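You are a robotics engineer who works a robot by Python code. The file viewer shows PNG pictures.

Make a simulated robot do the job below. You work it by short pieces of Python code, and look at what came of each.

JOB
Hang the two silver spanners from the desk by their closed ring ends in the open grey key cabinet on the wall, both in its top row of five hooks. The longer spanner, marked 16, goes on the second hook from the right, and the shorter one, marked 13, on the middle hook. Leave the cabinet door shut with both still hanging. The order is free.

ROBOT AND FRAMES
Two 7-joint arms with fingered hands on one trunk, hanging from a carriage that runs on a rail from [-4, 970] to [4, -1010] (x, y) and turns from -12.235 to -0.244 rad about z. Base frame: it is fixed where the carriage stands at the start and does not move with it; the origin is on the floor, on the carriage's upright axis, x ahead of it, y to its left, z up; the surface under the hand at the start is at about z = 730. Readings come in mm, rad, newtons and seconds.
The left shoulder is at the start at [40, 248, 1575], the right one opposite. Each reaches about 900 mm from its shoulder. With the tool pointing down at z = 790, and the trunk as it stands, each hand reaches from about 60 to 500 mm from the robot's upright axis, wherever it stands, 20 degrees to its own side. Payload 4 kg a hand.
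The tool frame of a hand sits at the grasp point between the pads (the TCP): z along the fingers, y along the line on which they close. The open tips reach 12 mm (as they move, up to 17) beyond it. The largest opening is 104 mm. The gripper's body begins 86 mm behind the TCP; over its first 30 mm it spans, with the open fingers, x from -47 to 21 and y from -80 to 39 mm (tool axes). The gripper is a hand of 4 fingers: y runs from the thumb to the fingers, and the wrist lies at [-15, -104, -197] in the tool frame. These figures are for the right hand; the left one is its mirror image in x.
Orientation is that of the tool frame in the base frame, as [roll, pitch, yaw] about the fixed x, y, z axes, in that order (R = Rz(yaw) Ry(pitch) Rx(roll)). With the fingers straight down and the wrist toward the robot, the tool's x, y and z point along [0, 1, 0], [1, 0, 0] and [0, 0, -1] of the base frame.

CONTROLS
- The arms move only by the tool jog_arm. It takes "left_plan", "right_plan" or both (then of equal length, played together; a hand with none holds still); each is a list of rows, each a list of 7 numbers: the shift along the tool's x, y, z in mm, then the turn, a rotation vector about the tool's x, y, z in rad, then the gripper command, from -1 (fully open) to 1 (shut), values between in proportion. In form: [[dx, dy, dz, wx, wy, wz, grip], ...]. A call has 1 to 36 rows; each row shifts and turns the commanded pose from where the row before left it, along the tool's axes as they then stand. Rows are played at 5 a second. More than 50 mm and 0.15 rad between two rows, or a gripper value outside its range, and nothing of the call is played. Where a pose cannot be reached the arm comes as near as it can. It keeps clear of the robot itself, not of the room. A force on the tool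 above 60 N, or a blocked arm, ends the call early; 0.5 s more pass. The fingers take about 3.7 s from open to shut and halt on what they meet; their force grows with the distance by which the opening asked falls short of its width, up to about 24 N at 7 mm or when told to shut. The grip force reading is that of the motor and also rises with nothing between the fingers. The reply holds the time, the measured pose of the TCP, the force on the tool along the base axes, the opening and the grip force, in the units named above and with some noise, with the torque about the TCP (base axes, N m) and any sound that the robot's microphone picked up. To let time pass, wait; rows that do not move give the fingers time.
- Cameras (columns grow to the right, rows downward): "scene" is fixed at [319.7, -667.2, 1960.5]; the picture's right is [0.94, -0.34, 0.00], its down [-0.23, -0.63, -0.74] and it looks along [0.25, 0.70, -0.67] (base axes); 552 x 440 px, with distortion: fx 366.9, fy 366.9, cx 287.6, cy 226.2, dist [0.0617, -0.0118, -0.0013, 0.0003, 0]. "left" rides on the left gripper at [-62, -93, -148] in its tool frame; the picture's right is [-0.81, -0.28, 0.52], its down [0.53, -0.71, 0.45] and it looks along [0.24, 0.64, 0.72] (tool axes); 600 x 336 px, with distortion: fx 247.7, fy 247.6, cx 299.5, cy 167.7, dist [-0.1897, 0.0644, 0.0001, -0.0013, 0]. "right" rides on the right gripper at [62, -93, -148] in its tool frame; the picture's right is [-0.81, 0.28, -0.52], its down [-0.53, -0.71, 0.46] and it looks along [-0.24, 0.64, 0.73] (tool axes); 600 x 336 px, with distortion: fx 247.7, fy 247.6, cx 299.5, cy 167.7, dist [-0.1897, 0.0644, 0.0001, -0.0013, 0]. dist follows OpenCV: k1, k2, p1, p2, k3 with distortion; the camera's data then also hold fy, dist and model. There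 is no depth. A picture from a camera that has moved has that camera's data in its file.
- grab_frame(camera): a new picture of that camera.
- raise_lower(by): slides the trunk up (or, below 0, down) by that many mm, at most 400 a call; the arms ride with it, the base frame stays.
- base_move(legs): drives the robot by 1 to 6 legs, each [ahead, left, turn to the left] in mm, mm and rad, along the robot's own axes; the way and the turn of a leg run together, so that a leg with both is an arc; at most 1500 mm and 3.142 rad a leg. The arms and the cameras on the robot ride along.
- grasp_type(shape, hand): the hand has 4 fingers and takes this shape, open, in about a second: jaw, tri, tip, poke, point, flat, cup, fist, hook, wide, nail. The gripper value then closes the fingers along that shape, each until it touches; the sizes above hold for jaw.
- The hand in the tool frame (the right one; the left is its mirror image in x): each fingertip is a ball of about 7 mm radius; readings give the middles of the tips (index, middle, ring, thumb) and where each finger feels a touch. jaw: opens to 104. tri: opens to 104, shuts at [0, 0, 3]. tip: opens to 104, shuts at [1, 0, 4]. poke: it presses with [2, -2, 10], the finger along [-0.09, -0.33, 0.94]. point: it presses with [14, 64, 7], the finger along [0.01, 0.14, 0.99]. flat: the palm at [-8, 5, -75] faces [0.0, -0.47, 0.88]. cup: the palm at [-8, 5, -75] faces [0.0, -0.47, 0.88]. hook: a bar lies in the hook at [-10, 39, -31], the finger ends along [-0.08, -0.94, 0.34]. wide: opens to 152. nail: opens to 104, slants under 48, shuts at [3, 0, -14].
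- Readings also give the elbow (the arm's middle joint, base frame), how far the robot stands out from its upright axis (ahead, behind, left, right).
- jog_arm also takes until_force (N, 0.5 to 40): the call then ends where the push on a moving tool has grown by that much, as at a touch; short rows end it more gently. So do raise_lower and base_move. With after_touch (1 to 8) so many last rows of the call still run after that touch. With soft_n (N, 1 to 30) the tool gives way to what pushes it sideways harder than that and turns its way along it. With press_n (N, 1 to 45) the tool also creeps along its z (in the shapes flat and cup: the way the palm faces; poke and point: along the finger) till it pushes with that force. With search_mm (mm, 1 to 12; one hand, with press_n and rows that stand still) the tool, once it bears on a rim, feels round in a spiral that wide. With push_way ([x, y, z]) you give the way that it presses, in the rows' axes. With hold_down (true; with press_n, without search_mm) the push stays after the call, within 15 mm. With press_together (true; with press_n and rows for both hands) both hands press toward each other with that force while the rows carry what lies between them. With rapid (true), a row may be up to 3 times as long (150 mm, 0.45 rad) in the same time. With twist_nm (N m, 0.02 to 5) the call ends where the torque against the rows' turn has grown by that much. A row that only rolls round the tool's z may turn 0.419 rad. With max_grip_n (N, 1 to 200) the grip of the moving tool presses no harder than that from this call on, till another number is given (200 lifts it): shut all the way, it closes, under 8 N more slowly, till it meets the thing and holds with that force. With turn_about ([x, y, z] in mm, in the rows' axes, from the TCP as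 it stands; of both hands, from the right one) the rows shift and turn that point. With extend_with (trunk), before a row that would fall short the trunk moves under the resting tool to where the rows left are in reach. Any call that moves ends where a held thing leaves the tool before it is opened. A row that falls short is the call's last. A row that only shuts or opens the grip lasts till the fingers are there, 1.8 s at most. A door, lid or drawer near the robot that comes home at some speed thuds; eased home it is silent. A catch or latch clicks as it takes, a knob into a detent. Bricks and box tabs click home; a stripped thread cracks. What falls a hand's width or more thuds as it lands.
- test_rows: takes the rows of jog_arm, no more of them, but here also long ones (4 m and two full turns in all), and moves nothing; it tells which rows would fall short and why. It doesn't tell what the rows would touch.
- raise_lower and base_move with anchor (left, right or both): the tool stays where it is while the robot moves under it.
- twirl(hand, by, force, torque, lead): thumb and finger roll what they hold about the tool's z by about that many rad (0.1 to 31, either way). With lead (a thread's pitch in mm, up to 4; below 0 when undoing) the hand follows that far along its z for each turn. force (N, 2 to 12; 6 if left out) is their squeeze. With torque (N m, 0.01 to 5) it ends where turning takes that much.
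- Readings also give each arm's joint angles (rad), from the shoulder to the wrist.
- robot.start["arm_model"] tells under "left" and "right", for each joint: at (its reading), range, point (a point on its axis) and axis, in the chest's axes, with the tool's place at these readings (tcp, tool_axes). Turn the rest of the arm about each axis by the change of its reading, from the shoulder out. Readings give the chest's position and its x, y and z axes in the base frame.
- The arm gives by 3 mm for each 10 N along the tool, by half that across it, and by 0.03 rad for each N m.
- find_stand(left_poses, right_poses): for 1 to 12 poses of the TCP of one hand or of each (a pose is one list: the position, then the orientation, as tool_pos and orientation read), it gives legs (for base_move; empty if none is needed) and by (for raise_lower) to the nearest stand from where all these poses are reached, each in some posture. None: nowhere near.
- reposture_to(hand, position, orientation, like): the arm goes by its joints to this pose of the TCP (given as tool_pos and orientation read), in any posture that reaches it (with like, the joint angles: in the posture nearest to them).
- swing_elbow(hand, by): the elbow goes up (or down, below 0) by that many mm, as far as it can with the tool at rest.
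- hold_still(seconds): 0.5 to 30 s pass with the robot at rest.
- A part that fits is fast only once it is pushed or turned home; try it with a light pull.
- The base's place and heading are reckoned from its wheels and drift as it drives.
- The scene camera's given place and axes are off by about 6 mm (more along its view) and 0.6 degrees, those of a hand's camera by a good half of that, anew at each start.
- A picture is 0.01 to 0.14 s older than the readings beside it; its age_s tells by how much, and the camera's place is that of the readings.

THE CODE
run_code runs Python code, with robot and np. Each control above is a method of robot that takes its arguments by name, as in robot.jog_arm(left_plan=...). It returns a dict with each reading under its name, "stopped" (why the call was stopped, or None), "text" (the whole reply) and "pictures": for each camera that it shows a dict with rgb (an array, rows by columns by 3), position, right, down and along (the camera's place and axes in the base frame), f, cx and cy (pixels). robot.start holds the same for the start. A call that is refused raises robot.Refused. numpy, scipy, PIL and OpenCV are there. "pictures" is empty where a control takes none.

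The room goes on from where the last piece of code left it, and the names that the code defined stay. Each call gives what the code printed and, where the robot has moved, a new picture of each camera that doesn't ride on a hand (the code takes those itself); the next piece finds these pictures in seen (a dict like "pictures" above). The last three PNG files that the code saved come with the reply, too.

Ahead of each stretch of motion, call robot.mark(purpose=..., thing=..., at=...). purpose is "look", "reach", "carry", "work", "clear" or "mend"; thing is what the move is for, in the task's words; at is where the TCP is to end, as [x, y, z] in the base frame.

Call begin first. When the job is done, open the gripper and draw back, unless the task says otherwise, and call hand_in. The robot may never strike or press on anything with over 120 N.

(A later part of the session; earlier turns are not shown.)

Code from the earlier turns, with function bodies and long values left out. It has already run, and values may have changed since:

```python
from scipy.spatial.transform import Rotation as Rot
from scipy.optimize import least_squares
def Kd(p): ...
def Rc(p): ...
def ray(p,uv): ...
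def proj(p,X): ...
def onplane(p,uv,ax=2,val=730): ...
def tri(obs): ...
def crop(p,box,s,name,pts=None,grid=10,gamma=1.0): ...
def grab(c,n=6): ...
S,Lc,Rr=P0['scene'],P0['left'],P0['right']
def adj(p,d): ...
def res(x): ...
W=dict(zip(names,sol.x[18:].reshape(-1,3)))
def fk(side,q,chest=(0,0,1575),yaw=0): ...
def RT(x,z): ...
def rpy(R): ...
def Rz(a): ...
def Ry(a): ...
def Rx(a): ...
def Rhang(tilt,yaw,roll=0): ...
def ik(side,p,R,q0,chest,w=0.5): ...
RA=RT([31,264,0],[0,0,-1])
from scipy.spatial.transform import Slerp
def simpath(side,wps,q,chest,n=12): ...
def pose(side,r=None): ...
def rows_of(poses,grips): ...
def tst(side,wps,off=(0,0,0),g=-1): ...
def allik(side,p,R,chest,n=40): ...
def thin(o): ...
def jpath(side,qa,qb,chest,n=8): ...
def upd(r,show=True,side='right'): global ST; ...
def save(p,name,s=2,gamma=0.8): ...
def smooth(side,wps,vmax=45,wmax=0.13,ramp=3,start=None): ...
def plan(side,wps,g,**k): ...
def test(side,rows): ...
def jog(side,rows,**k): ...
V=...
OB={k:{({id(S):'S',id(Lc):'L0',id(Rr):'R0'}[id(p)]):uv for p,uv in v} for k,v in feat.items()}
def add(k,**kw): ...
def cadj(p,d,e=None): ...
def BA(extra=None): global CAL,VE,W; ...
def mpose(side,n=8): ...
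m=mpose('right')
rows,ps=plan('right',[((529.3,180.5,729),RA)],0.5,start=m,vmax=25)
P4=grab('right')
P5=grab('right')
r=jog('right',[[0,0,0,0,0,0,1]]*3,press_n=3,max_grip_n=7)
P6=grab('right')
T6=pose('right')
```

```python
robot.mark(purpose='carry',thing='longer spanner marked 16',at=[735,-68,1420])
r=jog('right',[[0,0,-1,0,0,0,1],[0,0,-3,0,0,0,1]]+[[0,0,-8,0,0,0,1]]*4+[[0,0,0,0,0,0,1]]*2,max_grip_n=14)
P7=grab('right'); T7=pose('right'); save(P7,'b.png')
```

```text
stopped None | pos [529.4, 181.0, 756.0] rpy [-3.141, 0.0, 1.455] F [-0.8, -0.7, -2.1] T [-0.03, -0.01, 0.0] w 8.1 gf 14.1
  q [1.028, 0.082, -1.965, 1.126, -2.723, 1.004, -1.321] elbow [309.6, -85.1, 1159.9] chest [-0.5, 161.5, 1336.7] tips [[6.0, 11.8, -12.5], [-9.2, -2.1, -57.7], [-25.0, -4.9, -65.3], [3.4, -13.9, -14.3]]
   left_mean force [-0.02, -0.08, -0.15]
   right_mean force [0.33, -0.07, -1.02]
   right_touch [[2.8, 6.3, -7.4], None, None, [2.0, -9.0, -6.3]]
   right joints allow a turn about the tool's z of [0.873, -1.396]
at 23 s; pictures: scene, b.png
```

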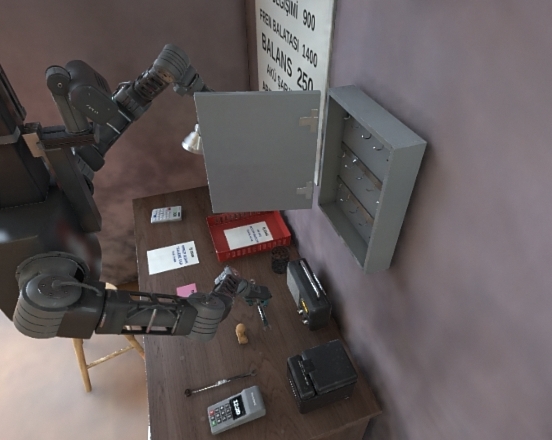

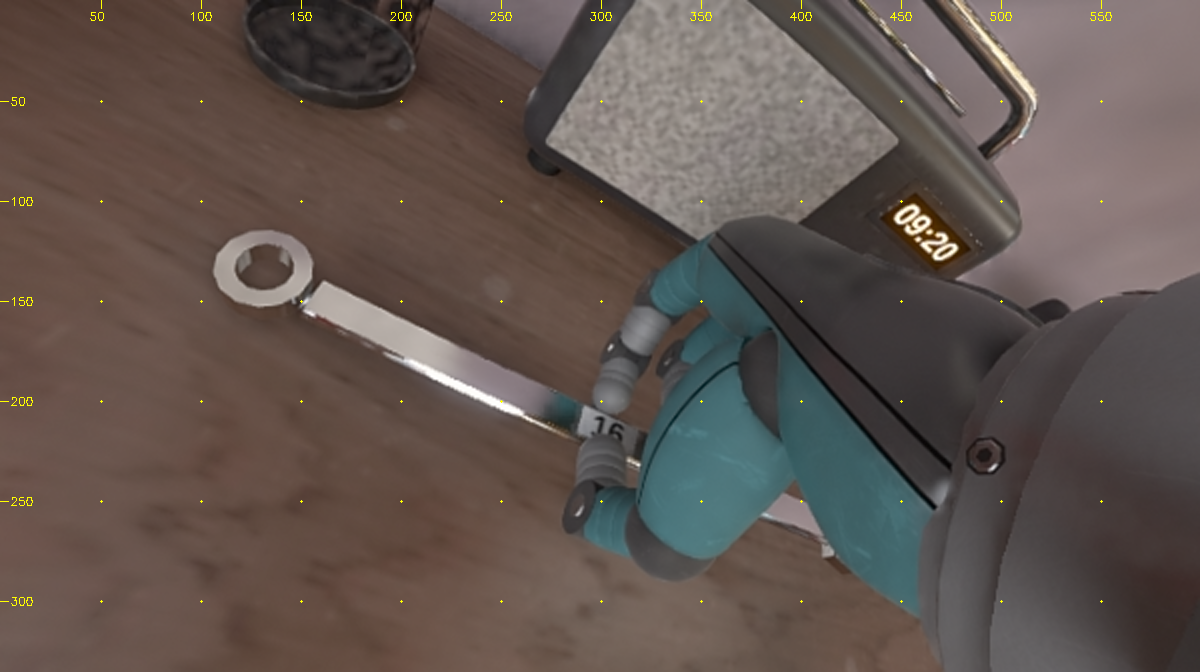

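```python
crop(P7,(95,90,345,280),5,'a.png',gamma=0.75)
crop(P7,(270,160,350,270),10,'b.png',gamma=0.7)
P7l=grab('left'); crop(P7l,(410,190,540,290),9,'c.png',gamma=0.7)
P7b=grab('right'); print(np.abs(P7b['rgb']-P7['rgb'])[110:160,100:165].mean(),np.abs(P7b['rgb']-P7['rgb'])[210:260,100:165].mean())
```

```text
0.8239316 0.6264615
at 23 s; pictures: a.png, b.png, c.png
```

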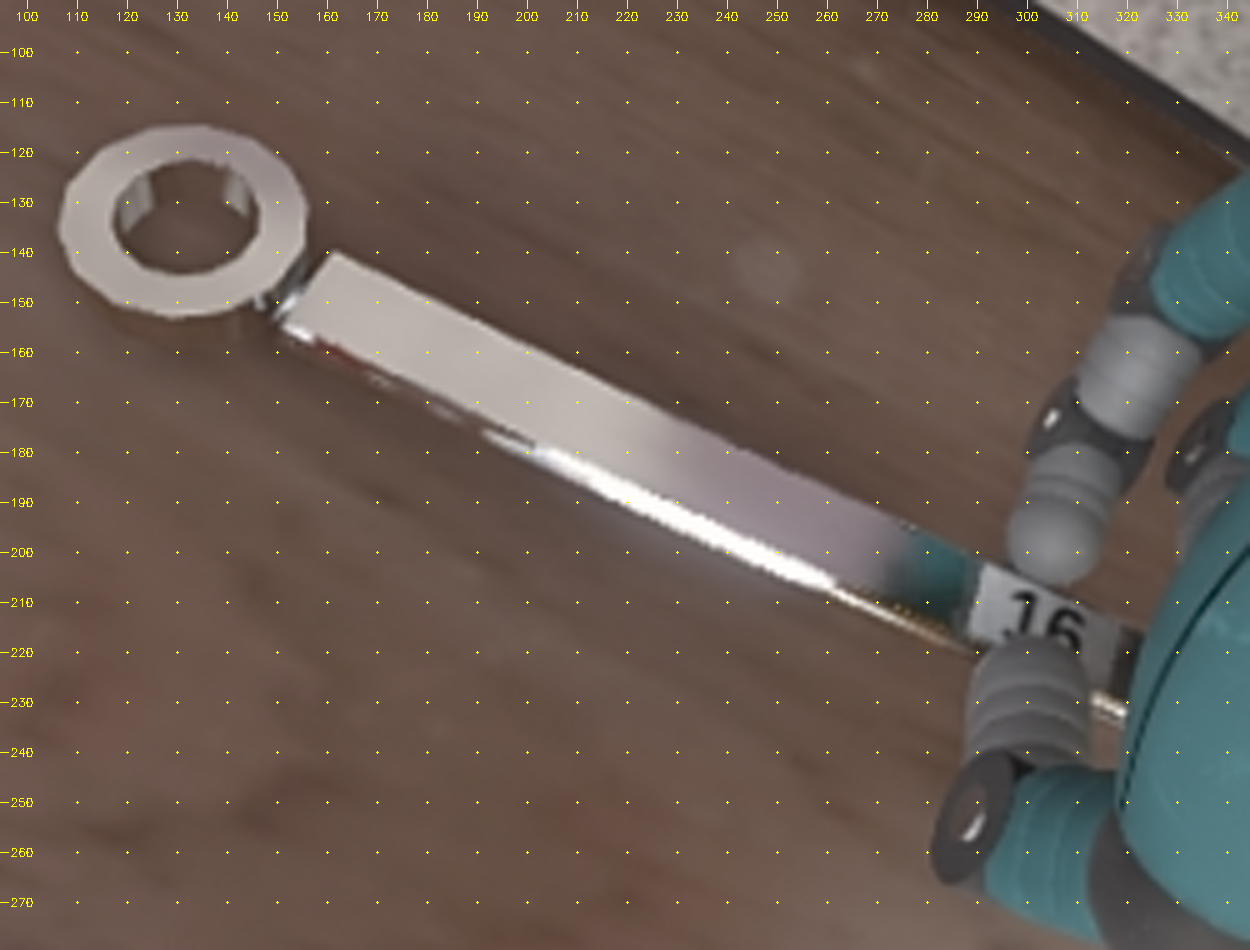

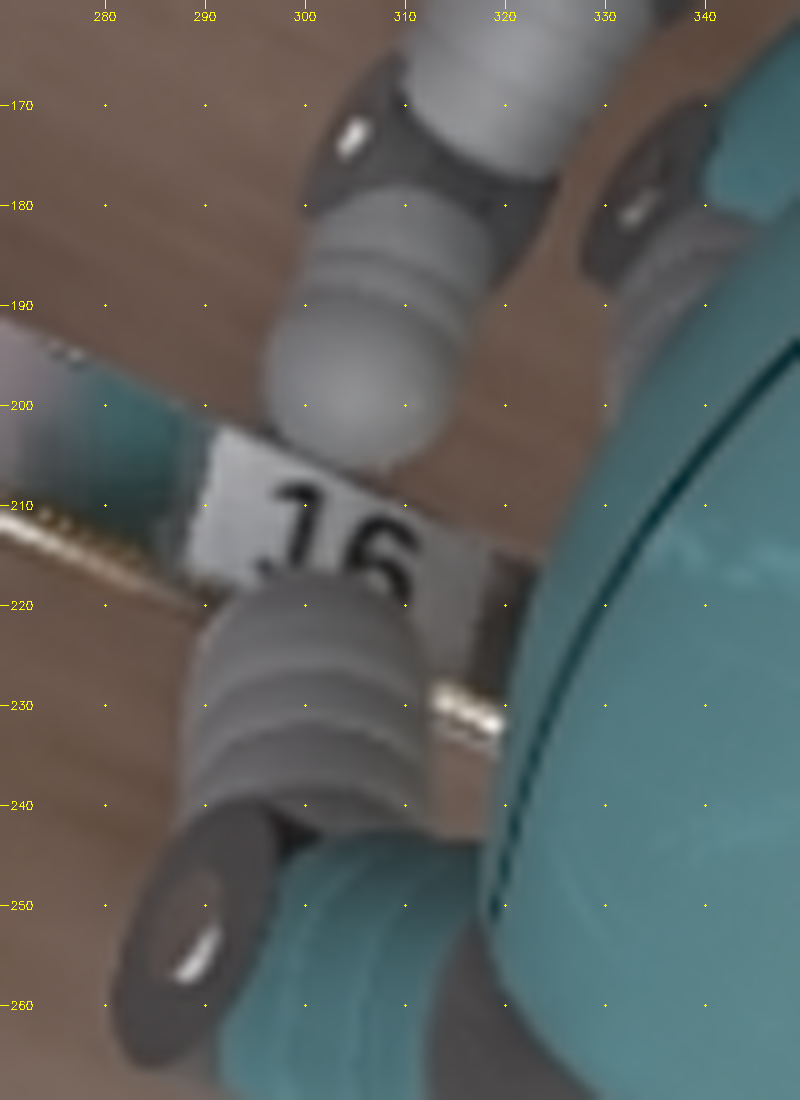

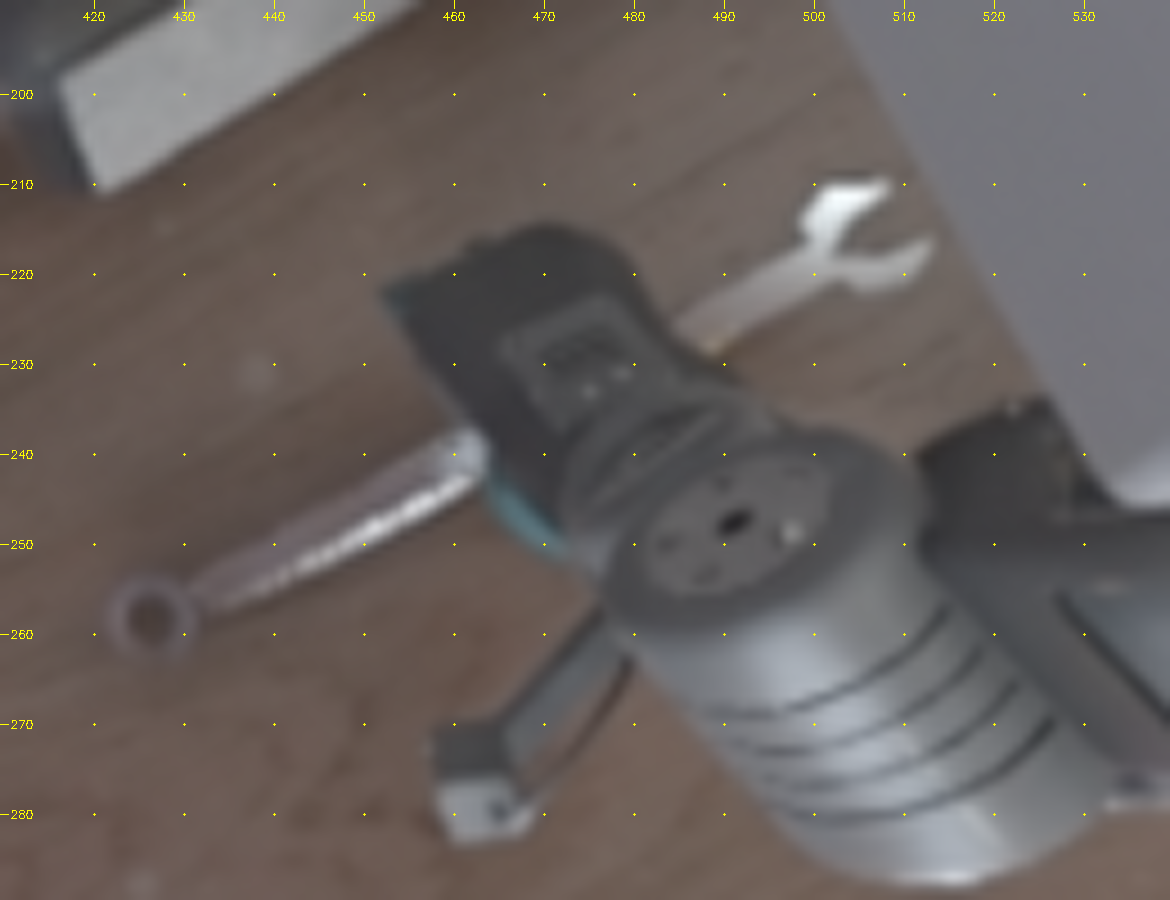

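```python
V['R5']=P5
add('A_ring',R5=(150.7,107.0)); add('spot2',R5=(262.7,122.7)); add('A_labc',R5=(299.8,195.0),R3=(250.7,226.3)); add('A_neck',R5=(179,118),R3=(163.7,175.3))
DESK=[730.3,0.7]; BA()
for k in ['A_ring','A_label','A_labc','A_neck','spot2','h3','h4','m3','m4']: print(k,W[k])
from scipy.ndimage import map_coordinates
def gray(p): return np.asarray(p['rgb'],np.float32).mean(2)
def ring_edges(p,c,ro,ri,skip=(15,60)):
    # ro, ri: approx semi axes (px)
    g=gray(p); O=[];I=[]
    for a in np.arange(0,360,7.5):
        for (ra,rb),sg,out in [(ro,-1,O),(ri,1,I)]:
            if sg<0 and skip[0]<a<skip[1]: continue
            d=np.array([ra*np.cos(np.radians(a)),rb*np.sin(np.radians(a))]); L=np.linalg.norm(d); d/=L
            t=np.arange(L-4,L+4,0.1); v=map_coordinates(g,[c[1]+t*d[1],c[0]+t*d[0]],order=3)
            dv=sg*np.gradient(v); i=dv.argmax()
            if 3<i<len(t)-4: out.append(c+t[i]*d)
    return np.array(O),np.array(I)
def toplane(c,uvs,o,R):
    out=[]
    for uv in uvs:
        a,v=ray(c,uv); X=a+v*((o-a)@R[:,2])/(v@R[:,2]); out.append(R.T@(X-o))
    return np.array(out)
c5=cadj(P5,CAL['right'],VE['R5'])
O,I=ring_edges(P5,np.array([150.5,107.5]),(24.5,18),(14.5,10.7))
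for E in (O,I):
    Q=toplane(c5,E,W['A_ring'],RA); s=least_squares(lambda x:np.linalg.norm(Q[:,:2]-x[:2],axis=1)-x[2],[0,0,10],loss='soft_l1',f_scale=.2); print(s.x,s.fun.std())
zs=(W['A_labc'][2]+W['A_neck'][2])/2
pts5=[(179,118),(168.7,129.5),(299.8,195),(295.5,207.5)]
MA=np.array([RA.T@(onplane(c5,uv,2,zs)-W['A_ring']) for uv in pts5]); print(MA)
print(RA.T@(onplane(c5,(152,133),2,730.3)-W['A_ring']))
```

```text
41.55431899625974 {'scene': array([ 2.023,  0.891, -2.556, -0.003,  0.009, -0.009]), 'left': array([ 4.074,  1.349,  3.465, -0.008,  0.001,  0.005]), 'right': array([-0.931, -0.977,  0.463, -0.001, -0.003,  0.   ])}
A_ring [543.314 303.884 740.24 ]
A_label [529.998 181.83  737.274]
A_labc [537.181 191.849 736.616]
A_neck [547.113 286.455 738.572]
spot2 [587.524 234.351 730.488]
h3 [ 741.371  -16.152 1555.038]
h4 [ 741.834  -68.598 1554.969]
m3 [ 741.717  -16.537 1444.136]
m4 [ 742.388  -69.02  1444.065]
[-0.109  0.012 14.094] 0.12392676191643794
[-0.175 -0.029  8.479] 0.10603007516567071
[[ -16.612    6.546    2.646]
 [ -17.003   -4.967    2.646]
 [-111.598    6.261    2.646]
 [-111.698   -4.456    2.646]]
[-8.53  -9.094  9.94 ]
at 23 s; pictures: none, as the robot has not moved
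```

```python
MOD={'A':dict(ro=14.1,ri=8.48,th=9.8,pts=MA,L=262)}
def fitsp(p,T,name,c,ro,ri,pts,x0=None,extra=(),skip=(15,60),edges=None):
    M=MOD[name]; cc=cadj(p,CAL['right'])
    O,I=edges if edges is not None else ring_edges(p,np.array(c,float),ro,ri,skip)
    def res(x):
        o=T[0]+T[1]@x[:3]; R=T[1]@Rot.from_rotvec(x[3:]).as_matrix(); r=[]
        for E,rad in ((O,M['ro']),(I,M['ri'])):
            if len(E): r+=list((np.linalg.norm(toplane(cc,E,o,R)[:,:2],axis=1)-rad)/0.25)
        for m,uv in zip(M['pts'],pts):
            if uv is not None: r+=list((proj(cc,o+R@m)[0]-uv)/0.6)
        for cam,m,uv in extra: r+=list((proj(cam,o+R@np.array(m))[0]-uv)/0.5)
        return np.array(r)
    s=least_squares(res,x0 if x0 is not None else [124,0,-17,0,0,0],loss='soft_l1',x_scale=[1,1,1,.01,.01,.01])
    R=Rot.from_rotvec(s.x[3:]).as_matrix()
    print('ring in tool',s.x[:3].round(1),'rot deg',np.degrees(s.x[3:]).round(1),'cost',round(s.cost,1),'label at',(s.x[:3]+R@(M['pts'][2:4].mean(0)+[-11,0,0])).round(1),'ring base',(T[0]+T[1]@s.x[:3]).round(1))
    return s.x
x6=fitsp(P6,T6,'A',(146.5,109.3),(25,18.3),(14.8,11),[(175.3,120.2),(164.5,131.7),(296.7,200),(292.7,212.7)])
x7=fitsp(P7,T7,'A',(131.5,133.3),(24.8,19.3),(14.8,11.5),[(161.7,139.7),(152.7,153),(291.5,201.7),(288,215.5)])
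print(tri([(cadj(P7,CAL['right']),(131.8,132.7)),(cadj(P7l,CAL['left']),(426.4,258.4))]))
```

```text
ring in tool [123.2  -2.9 -16.6] rot deg [0.3 0.1 1. ] cost 9.6 label at [  0.6  -4.1 -13.8] ring base [540.4 303.4 740. ]
ring in tool [123.9 -15.3  -6.1] rot deg [-3.  -4.5 -4.7] cost 12.3 label at [  1.9  -4.5 -13.3] ring base [528.5 305.9 762.1]
(array([528.019, 306.613, 762.045]), [[-1.4, 0.2], [0.1, -0.3]])
at 23 s; pictures: none, as the robot has not moved
```

```python
def tool_for(ring,Rs,x):
    R=Rs@Rot.from_rotvec(x[3:]).as_matrix().T
    return np.array(ring,float)-R@x[:3],R
def mid(Ra_,Rb_,t): return Slerp([0,1],Rot.from_matrix([Ra_,Rb_]))(t).as_matrix()
def ddoor(p):
    a=np.array([691,118.]);b=np.array([404,195.]); t=np.clip((p[:2]-a)@(b-a)/((b-a)@(b-a)),0,1)
    return np.hypot(np.linalg.norm(p[:2]-a-t*(b-a)),max(1253-p[2],0,p[2]-1610))
pe,Re=tool_for((685,-68.5,1560),Rhang(25,8),x7); print(pe,Re)
wps=[((526,160,850),RA),((530,20,1010),mid(RA,Re,.25)),((560,-55,1230),mid(RA,Re,.7)),(pe,Re)]
rows,ps=plan('right',wps,1,vmax=40,wmax=0.11,ramp=4); t=test('right',rows); print(len(rows),t)
print([min(round(ddoor(p+R@np.array(o))) for p,R in ps) for o in [(138,-15,-6),(62,-93,-148),(-15,-104,-197)]])
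if t.startswith('every'):
    r=jog('right',rows)
    P8={c:grab(c) for c in ['scene','right']}; T8=pose('right'); save(P8['right'],'b.png')
```

```text
[ 648.408  -78.288 1440.872] [[ 0.36   0.155  0.92 ]
 [-0.034 -0.983  0.179]
 [ 0.932 -0.095 -0.348]]
24 every row is in reach
right fingertips at the last pose, as now bent (base frame): [[639.0, -91.0, 1451.0], [590.0, -85.0, 1454.0], [577.0, -83.0, 1442.0], [633.0, -66.0, 1451.0]]
[85, 136, 169]
stopped None | pos [647.5, -76.5, 1443.3] rpy [-2.879, -1.203, -0.093] F [0.2, -0.1, -1.4] T [0.0, 0.0, 0.0] w 8.8 gf 13.9
  q [1.78, 0.796, -1.349, 1.885, -2.571, 1.737, -0.407] elbow [277.4, -298.1, 1394.3] chest [-0.4, 161.5, 1336.6] tips [[2.3, 10.8, -13.0], [-9.2, -2.1, -57.7], [-25.0, -4.9, -65.3], [2.9, -13.6, -14.5]]
   right_touch [[-0.6, 5.8, -7.1], None, None, [-1.5, -8.7, -6.6]]
   right joints allow a turn about the tool's z of [4.712, -0.698]
at 29 s; pictures: scene, b.png
```

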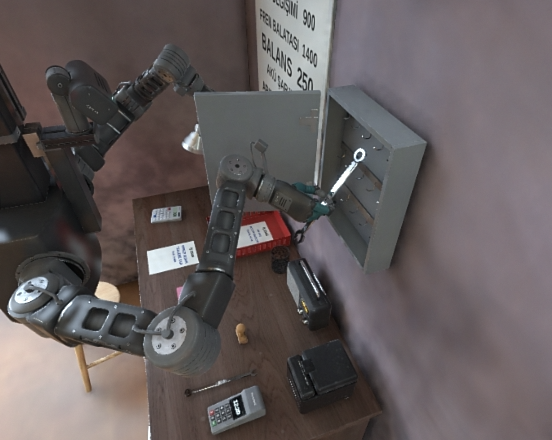

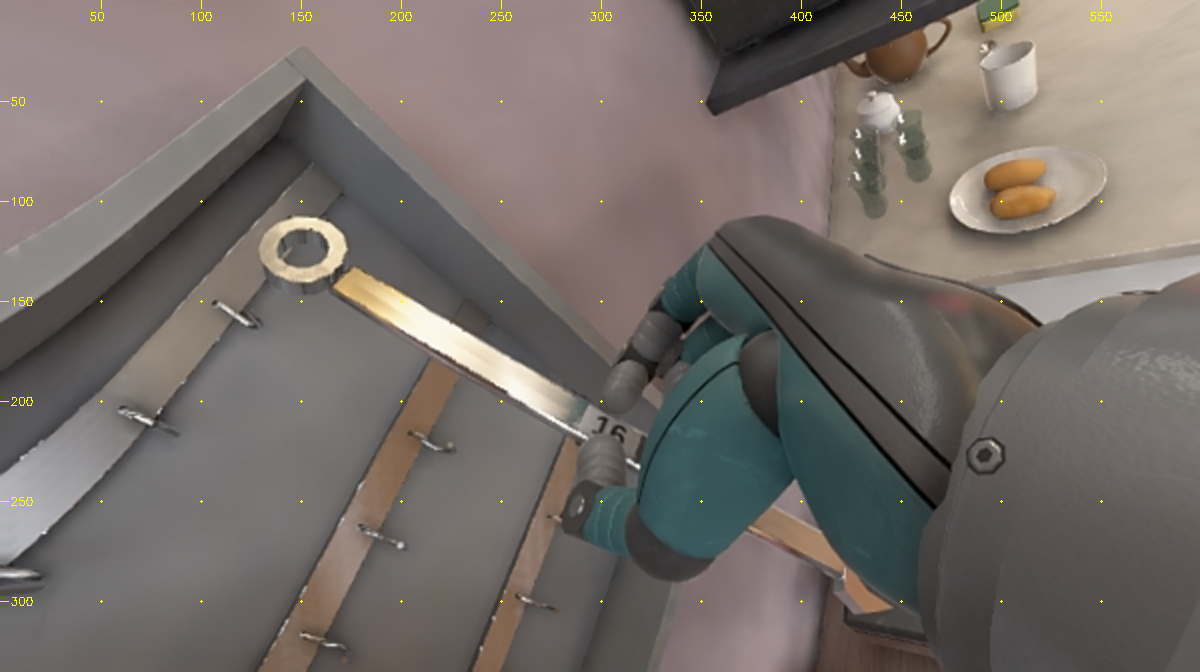

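```python
c8=cadj(P8['right'],CAL['right']); cS=cadj(P8['scene'],CAL['scene'])
print(proj(c8,[W[k] for k in ['h2','h3','h4','h5','m2','m3','m4']]))
crop(P8['right'],(50,100,190,230),9,'a.png',gamma=0.8)
crop(P8['right'],(140,190,330,335),7,'b.png',gamma=0.8)
crop(P8['scene'],(285,120,400,255),8,'c.png',gamma=0.8)
```

```text
[[  3.56  292.347]
 [ 82.169 208.286]
 [127.461 151.682]
 [165.48  107.528]
 [175.385 327.145]
 [203.758 269.576]
 [228.316 219.85 ]]
at 29 s; pictures: a.png, b.png, c.png
```

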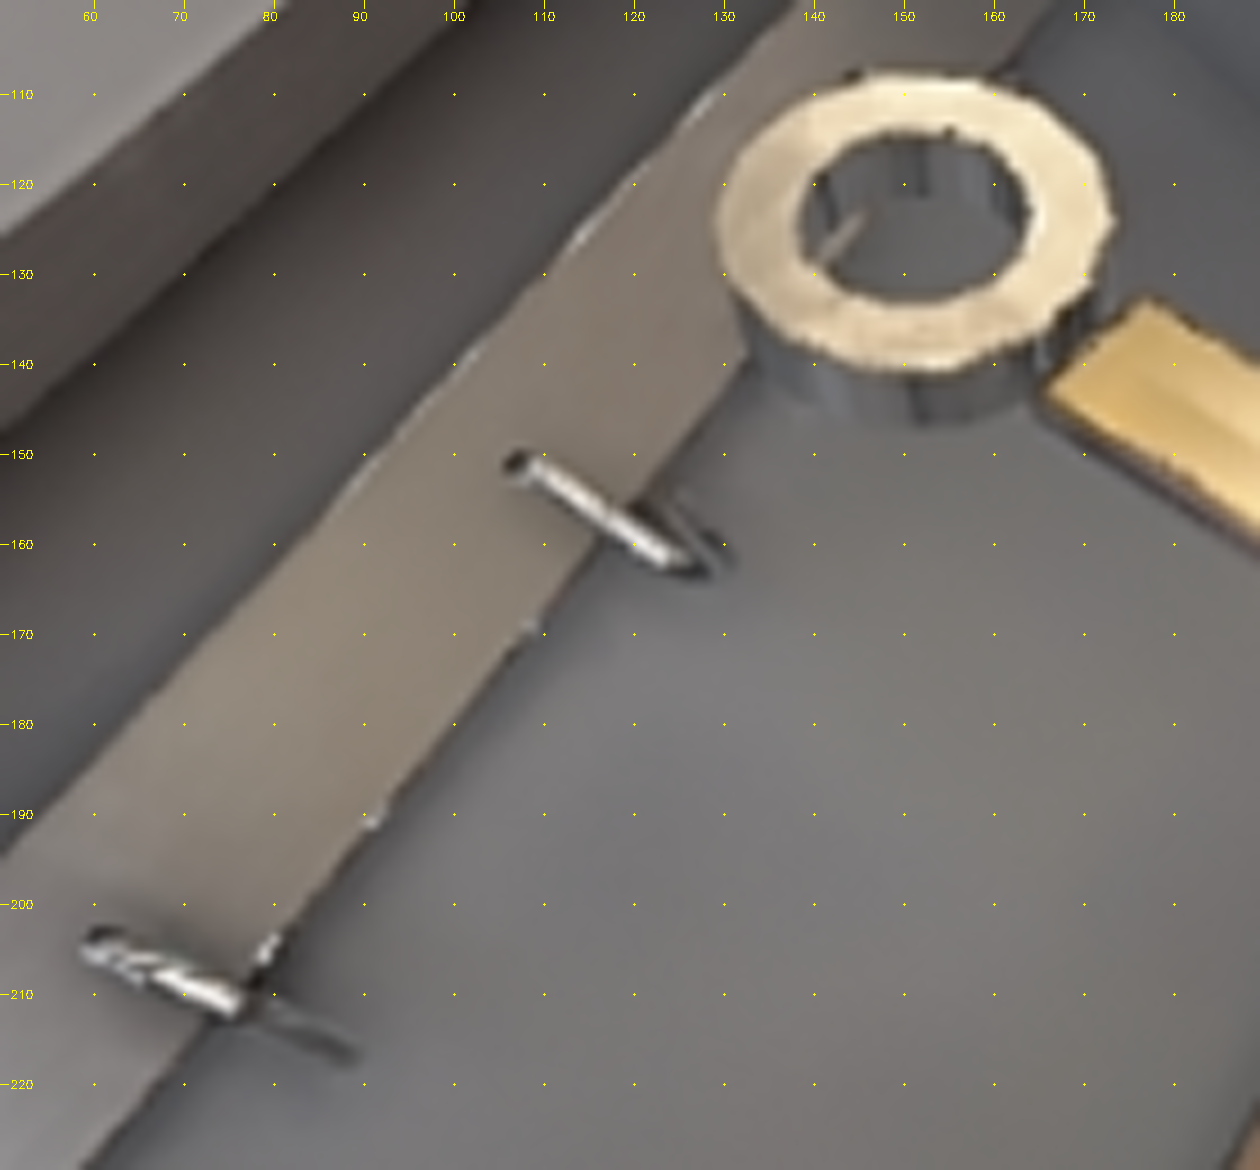

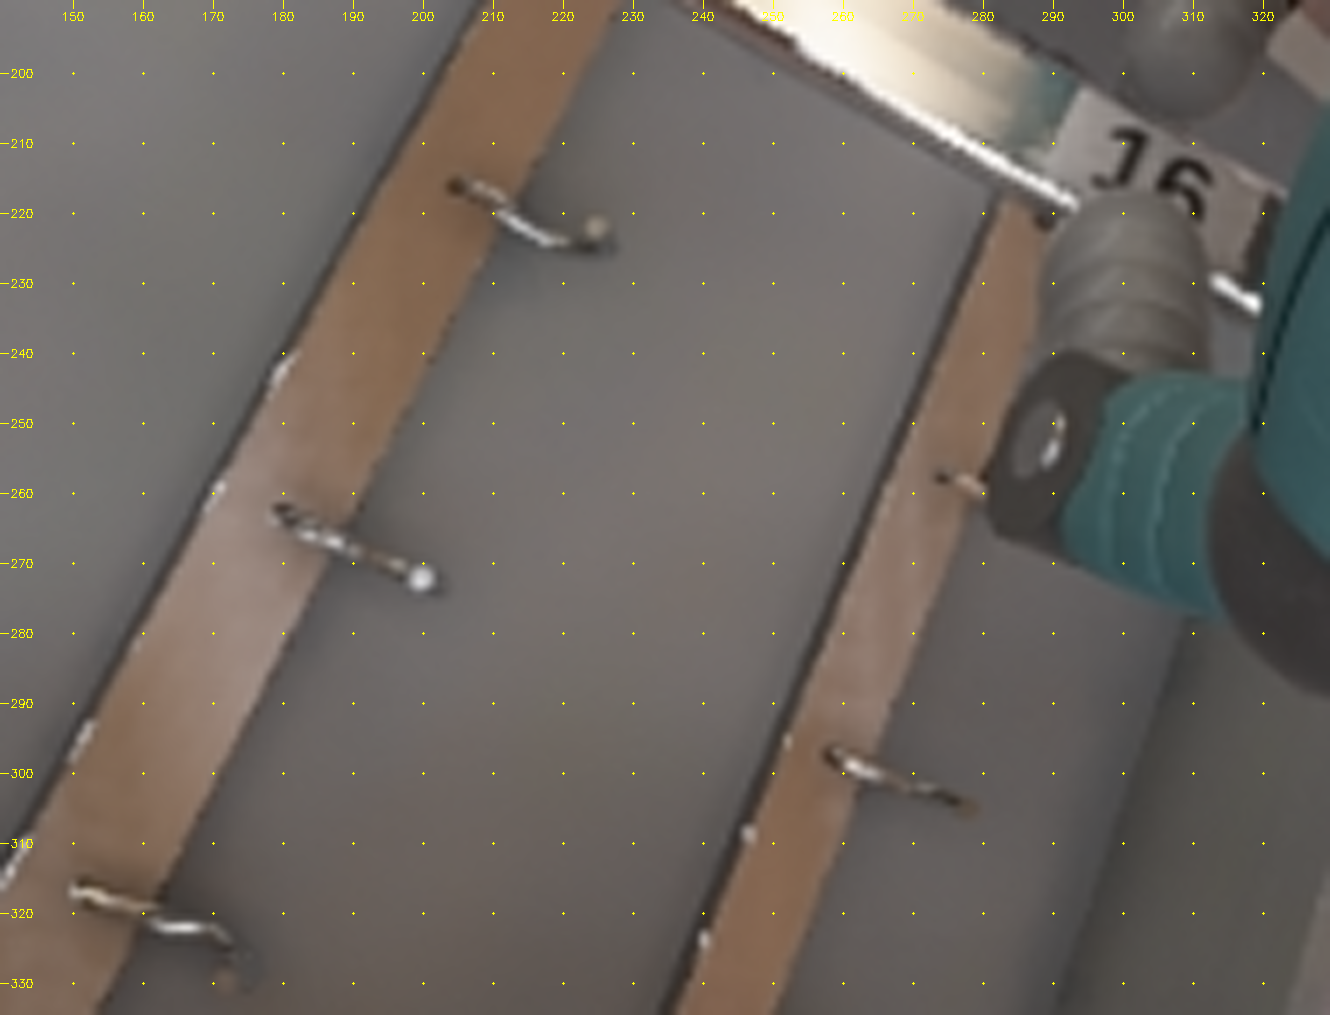

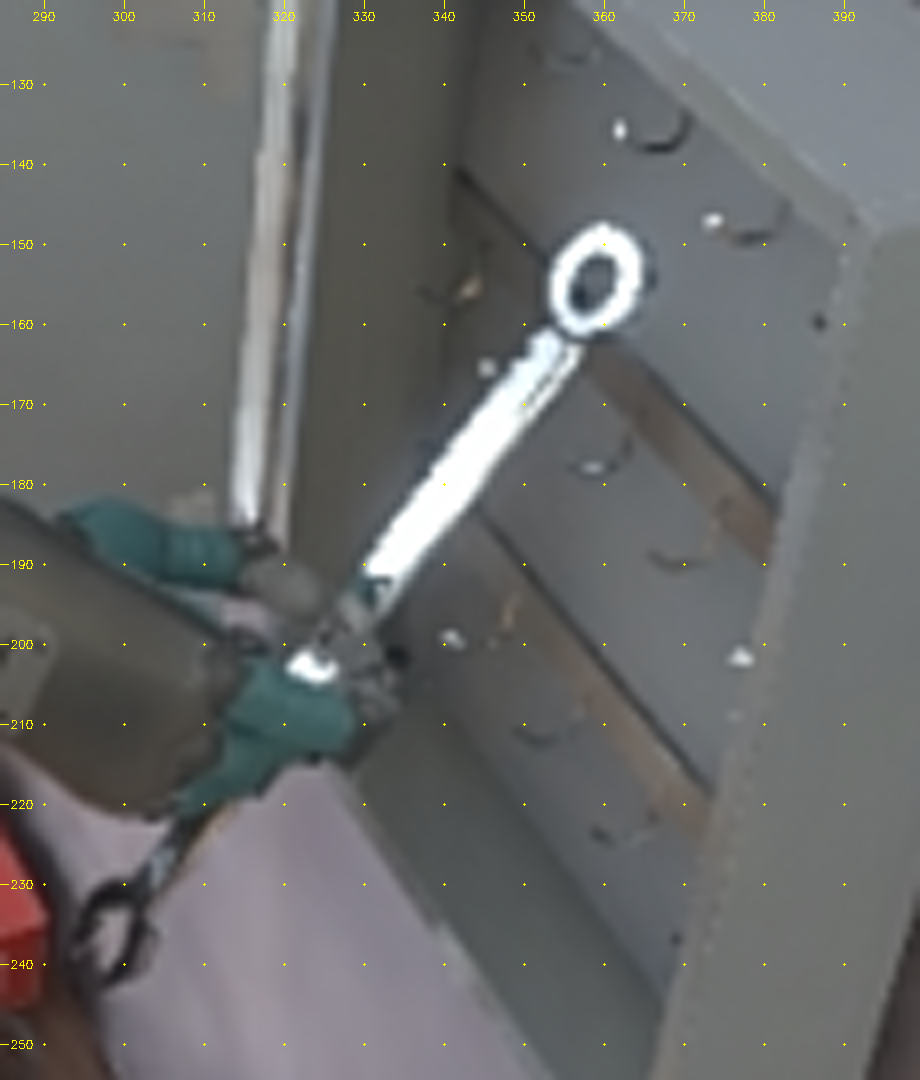

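```python
import inspect
V['R8']=P8['right']
add('m4',R8=(224.7,222)); add('m3',R8=(199.8,272.2)); add('m2',R8=(171.8,329.5)); add('h4',R8=(122.5,155)); add('h3',R8=(77,211)); add('m3base',R8=(179.7,262.9))
add('m4base',R8=(204.7,216),L0=(426.7,52.5),R0=(247.3,114.3),R1=(301,150),R2=(369.5,85.3))
add('h4base',R8=(107,151),R2=(415.5,41.3),L0=(415.8,-0.5)); add('h3base',R8=(60.5,204.3),R2=(392,19),L0=(388.3,18),R1=(306.8,112.3))
add('ring8',R8=(151,123.7),S=(359,154.7))
OB['m4']['S']=(366.3,188.8); OB['m3'].pop('S'); add('m5',S=(377.2,201.6),L0=(457.5,46.3))
OB['h3']['S']=(361.9,135.7)
def BA(extra=None,vsig=(1.2,0.002)):
    global CAL,W,VE
    nm=[k for k in OB if len(OB[k])>1]; vs=[v for v in V if v!='S']
    X0=np.array([tri([(V[v],uv) for v,uv in OB[k].items()])[0] for k in nm])
    idx={v:[i for i,k in enumerate(nm) if v in OB[k]] for v in V}
    uvs={v:np.array([OB[nm[i]][v] for i in idx[v]]) for v in V}
    n0=18+6*len(vs)
    def res(x):
        X=x[n0:].reshape(-1,3); D=dict(zip(nm,X)); r=[]
        for v in V:
            if not idx[v]: continue
            c='SLR'.index(v[0]); e=None if v=='S' else x[18+6*vs.index(v):24+6*vs.index(v)]
            r+=list(((proj(cadj(V[v],x[6*c:6*c+6],e),X[idx[v]])-uvs[v])/0.5).ravel())
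        for i,s in enumerate([1,.55,.55]): r+=list(x[6*i:6*i+3]/(np.array([4,4,7])*s))+list(x[6*i+3:6*i+6]/(0.008*s))
        r+=list((x[18:n0].reshape(-1,6)/([vsig[0]]*3+[vsig[1]]*3)).ravel())
        for k in ['spot1','spot2']: r.append((D[k][2]-DESK[0])/DESK[1])
        for a,b in [('TLf','TRf'),('TLb','TRb'),('TLf','TLb'),('h1','h5'),('h3','h4'),('m3','m4')]: r.append((D[a][2]-D[b][2])/.5)
        for a,b in [('TRf','BRf'),('TLf','BLf'),('h3','m3'),('h4','m4'),('h4base','m4base')]: r+=list((D[a][:2]-D[b][:2])/.5)
        if extra: r+=extra(D)
        return np.array(r)
    xs=np.r_[np.tile([1,1,1,.002,.002,.002],3+len(vs)),np.ones(X0.size)]
    s=least_squares(res,np.r_[np.zeros(n0),X0.ravel()],loss='soft_l1',x_scale=xs,max_nfev=40)
    CAL=dict(zip(['scene','left','right'],s.x[:18].reshape(3,6))); W=dict(zip(nm,s.x[n0:].reshape(-1,3))); VE=dict(zip(vs,s.x[18:n0].reshape(-1,6)))
    print(s.cost,CAL)
BA()
for k in W:
    if k[0] in 'hmTBd' or k=='ring8': print(k,W[k].round(1))
for v in VE: print(v,VE[v])
c8=cadj(P8['right'],CAL['right'],VE['R8']); cS=cadj(P8['scene'],CAL['scene'])
x8=fitsp(P8['right'],T8,'A',(151,124.2),(22,16.5),(13,9.7),[(177,132.3),(165.3,143),(294,201.7),(287.5,214.5)])
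for n,c,uvs,y in [('S h3',cS,[(361.9,135.7),(364.5,137.7),(366.7,138.1),(369,137.2),(370.2,135)],W['h3'][1]),('L h4',cadj(Lc,CAL['left'],VE['L0']),[(416.3,0.8),(417.2,5.5),(419,10),(422.5,11.8),(425.7,9.6)],W['h4'][1])]:
    print(n,[onplane(c,uv,1,y).round(1) for uv in uvs])
print('trough',onplane(c8,(87.5,216.3),0,754),onplane(c8,(129,162),0,754))
```

```text
45.64643355994338 {'scene': array([ 2.697, -0.444, -3.777, -0.003,  0.01 , -0.01 ]), 'left': array([ 2.231,  0.484,  4.004, -0.007,  0.002,  0.004]), 'right': array([-0.423, -3.266,  0.563, -0.001, -0.001, -0.   ])}
TLf [ 719.8  133.5 1610.9]
TLb [ 790.   134.3 1611. ]
TRf [ 722.  -163.9 1611. ]
TRb [ 790.9 -165.  1611.1]
BRf [ 722.2 -163.3 1248.9]
BLf [ 719.9  133.4 1249.4]
BRin_back [ 764.9 -146.7 1274.3]
h1 [ 744.    89.2 1555.5]
h2 [ 742.8   38.1 1555.2]
h3 [ 742.7  -15.7 1556.6]
h4 [ 743.4  -67.7 1556.5]
h5 [ 744.8 -120.2 1555.7]
m2 [ 742.6   37.  1445.8]
m3 [ 742.8  -15.8 1446. ]
m4 [ 743.5  -68.2 1446. ]
doorTin_h [ 692.9  118.6 1609.2]
doorBin_h [ 693.8  118.7 1254.8]
doorBin_f [ 406.7  194.9 1254.2]
B_open [429.  -63.3 736.2]
m3base [ 766.7  -15.4 1457.2]
m5base [ 768.2 -120.2 1457.6]
m4base [ 765.9  -67.8 1457.8]
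h4base [ 765.9  -67.8 1567.4]
h3base [ 764.2  -15.1 1567.3]
ring8 [ 697.8  -85.8 1556.3]
m5 [ 744.1 -120.6 1445.8]
L0 [-0.068 -0.34  -0.248  0.     0.001 -0.001]
R0 [-0.25   0.503 -0.449  0.     0.     0.001]
R1 [ 0.196  0.181  1.457 -0.    -0.    -0.   ]
L1 [-0.  0. -0. -0. -0. -0.]
R2 [0.21  0.254 0.213 0.001 0.    0.   ]
L2 [ 0.013  0.089 -0.263  0.     0.     0.001]
R3 [ 0.152 -0.016  0.319 -0.    -0.     0.   ]
R5 [-0.428 -0.08  -1.151  0.     0.001 -0.   ]
R8 [-0.023 -0.479 -0.457  0.     0.    -0.   ]
ring in tool [123.5   4.7   3.6] rot deg [-3.6 -8.5  4. ] cost 27.6 label at [  2.   -3.4 -11.7] ring base [ 695.7  -84.6 1556.9]
S h3 [array([ 741.9,  -15.7, 1557.3]), array([ 749.7,  -15.7, 1550.9]), array([ 755.7,  -15.7, 1548.8]), array([ 761.4,  -15.7, 1550.1]), array([ 763.5,  -15.7, 1555.2])]
L h4 [array([ 764.5,  -67.7, 1566.1]), array([ 764.8,  -67.7, 1557.5]), array([ 762.2,  -67.7, 1550. ]), array([ 752.9,  -67.7, 1549.6]), array([ 742.7,  -67.7, 1556.9])]
trough [ 754.     -15.716 1548.462] [ 754.     -68.071 1548.576]
at 29 s; pictures: none, as the robot has not moved
```

```python
x8=fitsp(P8['right'],T8,'A',(151,124.2),(22,16.5),(13,9.7),[(177,132.3),(165.3,143),(294,201.7),(287.5,214.5)],extra=[(cS,(0,0,0),(359,154.7))])
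def Rsp(tilt,roll,yaw=5): return Rx(roll)@Ry(tilt)@Rz(yaw)@RT([0,0,1],[1,0,0])
def tool_mid(c,Rs,x,name): return tool_for(np.array(c,float)-Rs[:,2]*MOD[name]['th']/2,Rs,x)
H4=np.array([743.4,-67.6,1556.7]); H3=np.array([742.8,-15.4,1556.7])
Rs=Rsp(25,-7)
pe,Re=tool_mid(H4-15*Rs[:,2],Rs,x8,'A'); print(pe,Re)
rows,ps=plan('right',[(pe,Re)],1,vmax=12,wmax=0.06,ramp=2); t=test('right',rows); print(len(rows),t)
if t.startswith('every'):
    r=jog('right',rows)
    P9={c:grab(c) for c in ['scene','right']}; T9=pose('right')
    c9=cadj(P9['right'],CAL['right']); print(proj(c9,[H4,H3,W['m4'],W['m3'],W['h4base']]))
    crop(P9['right'],(90,80,330,280),5,'a.png',gamma=0.8)
    crop(P9['scene'],(320,115,400,210),11,'c.png',gamma=0.8,grid=5)
```

```text
ring in tool [123.9   5.5   5.8] rot deg [-57.9  42.1  -2.2] cost 329.8 label at [31.6 51.4 72.4] ring base [ 698.   -85.  1556.4]
[ 621.009 -118.919 1521.174] [[ 0.818  0.576 -0.005]
 [ 0.4   -0.561  0.725]
 [ 0.414 -0.595 -0.689]]
22 every row is in reach
right fingertips at the last pose, as now bent (base frame): [[629.0, -134.0, 1524.0], [613.0, -164.0, 1557.0], [598.0, -174.0, 1557.0], [615.0, -121.0, 1540.0]]
stopped None | pos [620.2, -119.3, 1520.3] rpy [-2.425, -0.423, 0.454] F [0.2, -0.7, -0.5] T [0.0, 0.05, -0.01] w 8.9 gf 14.2
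  q [2.016, 0.565, -1.1, 0.798, -1.635, 1.934, -1.723] elbow [292.9, -238.7, 1473.0] chest [-0.5, 161.5, 1336.6] tips [[8.1, 11.3, -12.6], [-9.2, -2.1, -57.7], [-25.0, -4.9, -65.3], [2.2, -14.1, -14.8]]
   right_touch [[4.6, 5.9, -7.0], None, None, [6.9, -10.2, -7.1]]
   right joints allow a turn about the tool's z of [0.175, -1.396]
[[149.196 107.683]
 [100.805 145.785]
 [216.822 138.813]
 [181.872 162.887]
 [130.042  79.033]]
at 34 s; pictures: scene, a.png, c.png
```

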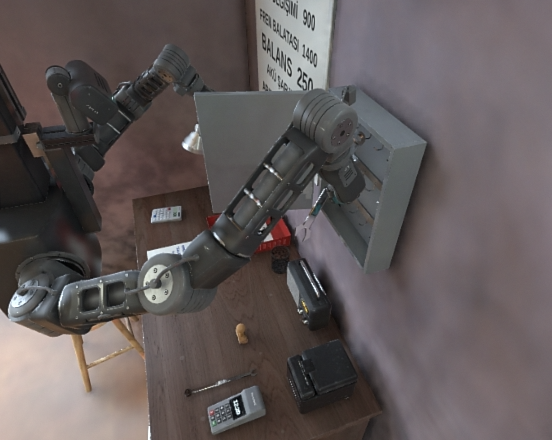

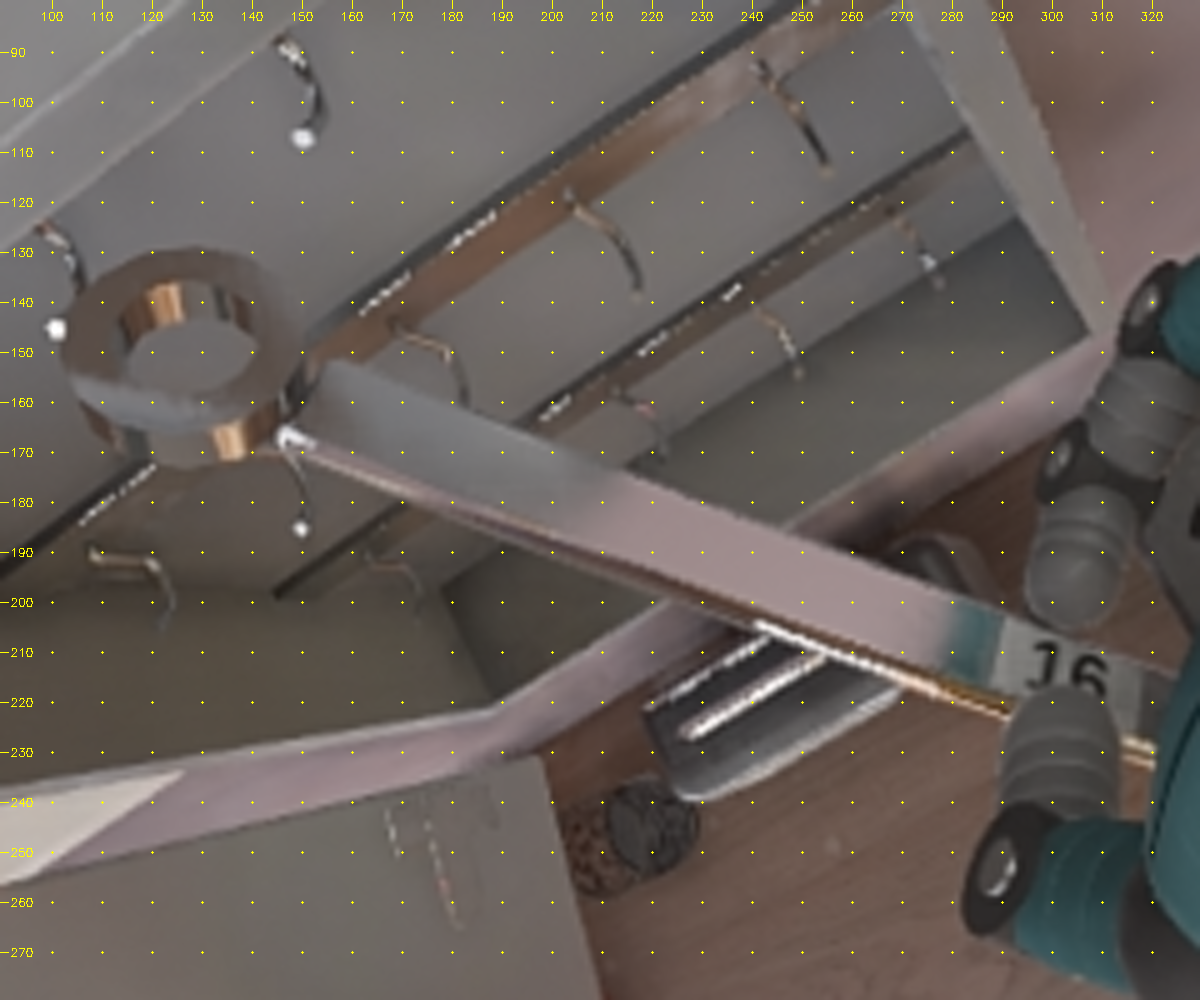

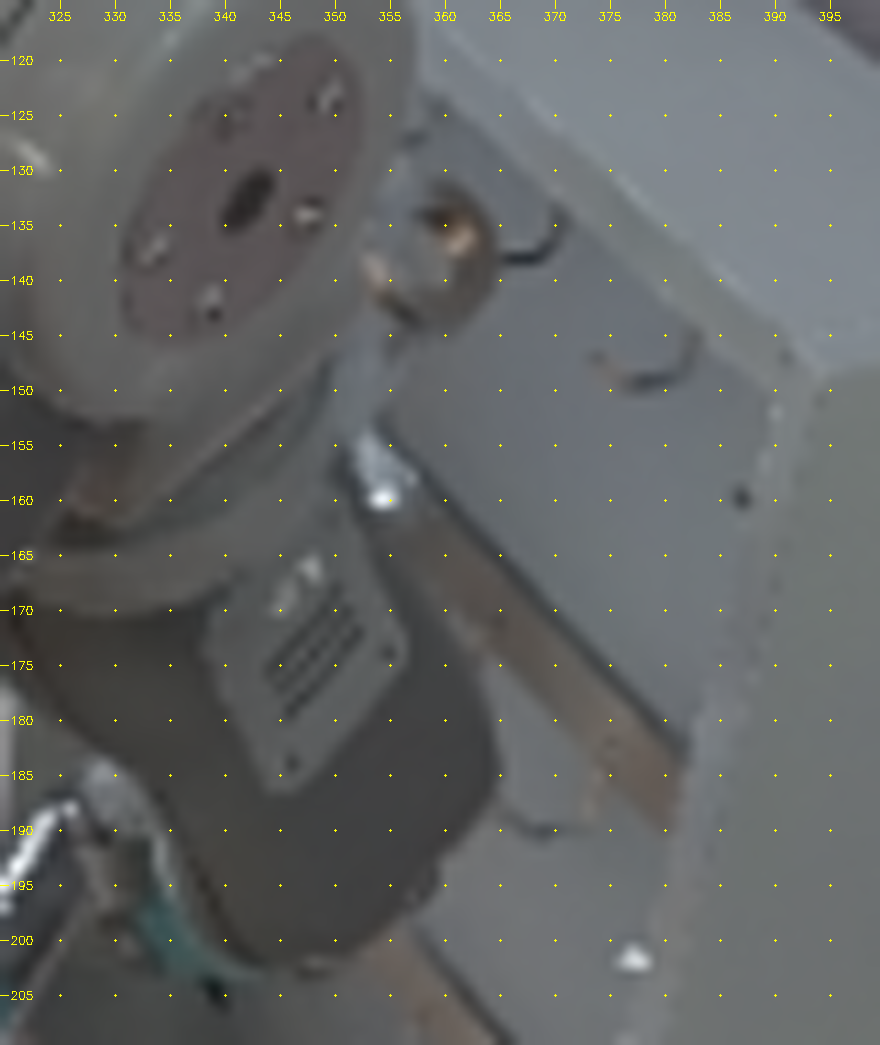

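```python
V['R9']=P9['right']
add('h4',R9=(150.2,107)); add('h3',R9=(100.8,145.3)); add('m4',R9=(217,138.7)); add('m2',R9=(149.8,185.3)); add('m5',R9=(255,113.7))
BA()
for k in ['h3','h4','m3','m4','h4base','h3base','ring8','TRf']: print(k,W[k].round(1))
print(VE['R8'],VE['R9'])
cS=cadj(P8['scene'],CAL['scene'])
_fitsp=fitsp
def fit(p,T,name,c,ro,ri,pts,extra=(),use_edges=True,**k):
    M=MOD[name]; cc=cadj(p,CAL['right'])
    def r0(x):
        o=T[0]+T[1]@x[:3]; Rr_=Rot.from_rotvec(x[3:]).as_matrix(); R=T[1]@Rr_; r=list(proj(cc,o)[0]-np.array(c)+[0,.5])
        for m,uv in zip(M['pts'],pts):
            if uv is not None: r+=list(proj(cc,o+R@m)[0]-uv)
        for cam,m,uv in extra: r+=list(proj(cam,o+R@np.array(m))[0]-uv)
        r+=list(x[3:]/0.2); r.append(((x[:3]+Rr_@(M['pts'][2:4].mean(0)+[-10,0,0]))[2]+13)/1.5)
        return r
    s=least_squares(r0,[120,0,-12,0,0,0],x_scale=[1,1,1,.01,.01,.01]); x=s.x
    print('points fit',x[:3].round(1),np.degrees(x[3:]).round(1),round(s.cost,1),(T[0]+T[1]@x[:3]).round(1))
    if use_edges: x=_fitsp(p,T,name,c,ro,ri,pts,x0=x,extra=extra,**k)
    assert np.linalg.norm(x[3:])<0.5
    R=T[1]@Rot.from_rotvec(x[3:]).as_matrix()
    print('ring mid',(T[0]+T[1]@x[:3]+R[:,2]*M['th']/2).round(1),'up',R[:,0],'axis',R[:,2])
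    return x
x8=fit(P8['right'],T8,'A',(151,124.2),(22,16.5),(13,9.7),[(177,132.3),(165.3,143),(294,201.7),(287.5,214.5)],extra=[(cS,(0,0,0),(359,154.7))])
x9=fit(P9['right'],T9,'A',(125.5,147.5),(24,18.5),(14,11),[(155.7,151.5),(147.5,164.5),(290.5,202.7),(287.7,217.5)],extra=[(cS,(0,0,0),(357.7,137.5))],use_edges=False)
Rs=Rsp(25,-7)
pe,Re=tool_mid((706,-68,1562),Rs,x8,'A'); print(pe,Re)
pm,Rm=tool_mid((700,-62,1558),mid(T9[1],Re,.5)@Rot.from_rotvec(x8[3:]).as_matrix(),x8,'A')
rows,ps=plan('right',[(pm,Rm),(pe,Re)],1,vmax=25,wmax=0.1,ramp=3); t=test('right',rows); print(len(rows),t)
for p,R in ps: print((p+R@x8[:3]).round(),(p+R@x9[:3]).round(),round(ddoor(p+R@[62,-93,-148])),round(ddoor(p+R@[-15,-104,-197])))
```

```text
46.463910083100636 {'scene': array([ 2.678, -0.207, -3.879, -0.003,  0.01 , -0.01 ]), 'left': array([ 2.266,  0.423,  4.037, -0.006,  0.002,  0.004]), 'right': array([-0.442, -3.318,  0.771, -0.001, -0.001,  0.   ])}
h3 [ 743.   -16.  1556.6]
h4 [ 743.6  -68.2 1556.4]
m3 [ 743.   -16.  1445.9]
m4 [ 743.7  -68.5 1445.9]
h4base [ 766.1  -68.2 1567.4]
h3base [ 764.3  -15.4 1567.3]
ring8 [ 697.9  -86.1 1556.3]
TRf [ 722.1 -164.3 1611. ]
[-0.141 -0.529 -0.357  0.     0.    -0.001] [ 0.202  0.325 -0.236 -0.    -0.     0.   ]
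points fit [123.7   5.1   4.6] [-2.3 -9.8  4.7] 1.4 [ 696.8  -84.9 1556.7]
ring in tool [123.5   5.    3.8] rot deg [-3.7 -8.5  4.1] cost 29.1 label at [  2.   -3.1 -11.4] ring base [ 696.   -84.9 1556.7]
ring mid [ 700.2  -84.3 1554.3] up [ 0.498 -0.081  0.863] axis [ 0.865  0.12  -0.488]
points fit [123.6 -20.4   2.3] [-0.4 -8.6 -7.5] 3.0 [ 709.8  -56.8 1581.7]
ring mid [ 709.2  -53.6 1578. ] up [0.727 0.573 0.377] axis [-0.122  0.649 -0.751]
[ 662.985  -84.558 1447.782] [[ 0.277  0.163  0.947]
 [ 0.169 -0.978  0.119]
 [ 0.946  0.127 -0.298]]
16 every row is in reach
right fingertips at the last pose, as now bent (base frame): [[655.0, -96.0, 1460.0], [606.0, -91.0, 1456.0], [594.0, -92.0, 1442.0], [648.0, -73.0, 1452.0]]
[ 724.  -70. 1565.] [ 710.  -57. 1582.] 293 368
[ 723.  -69. 1565.] [ 709.  -56. 1581.] 290 364
[ 721.  -68. 1564.] [ 706.  -54. 1579.] 284 356
[ 718.  -66. 1563.] [ 703.  -51. 1576.] 275 343
[ 714.  -64. 1562.] [ 699.  -48. 1574.] 265 329
[ 711.  -63. 1561.] [ 696.  -45. 1572.] 255 315
[ 707.  -63. 1561.] [ 692.  -44. 1570.] 245 302
[ 702.  -63. 1561.] [ 688.  -43. 1569.] 236 289
[ 698.  -64. 1562.] [ 684.  -43. 1568.] 227 278
[ 694.  -66. 1562.] [ 681.  -44. 1567.] 219 267
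[ 692.  -67. 1563.] [ 680.  -45. 1566.] 211 255
[ 692.  -68. 1563.] [ 681.  -45. 1565.] 201 242
[ 693.  -68. 1564.] [ 683.  -45. 1564.] 191 228
[ 695.  -69. 1564.] [ 687.  -45. 1563.] 181 213
[ 698.  -69. 1564.] [ 691.  -44. 1562.] 169 199
[ 700.  -68. 1564.] [ 694.  -44. 1562.] 162 189
[ 702.  -68. 1564.] [ 696.  -43. 1561.] 158 184
at 34 s; pictures: scene
```

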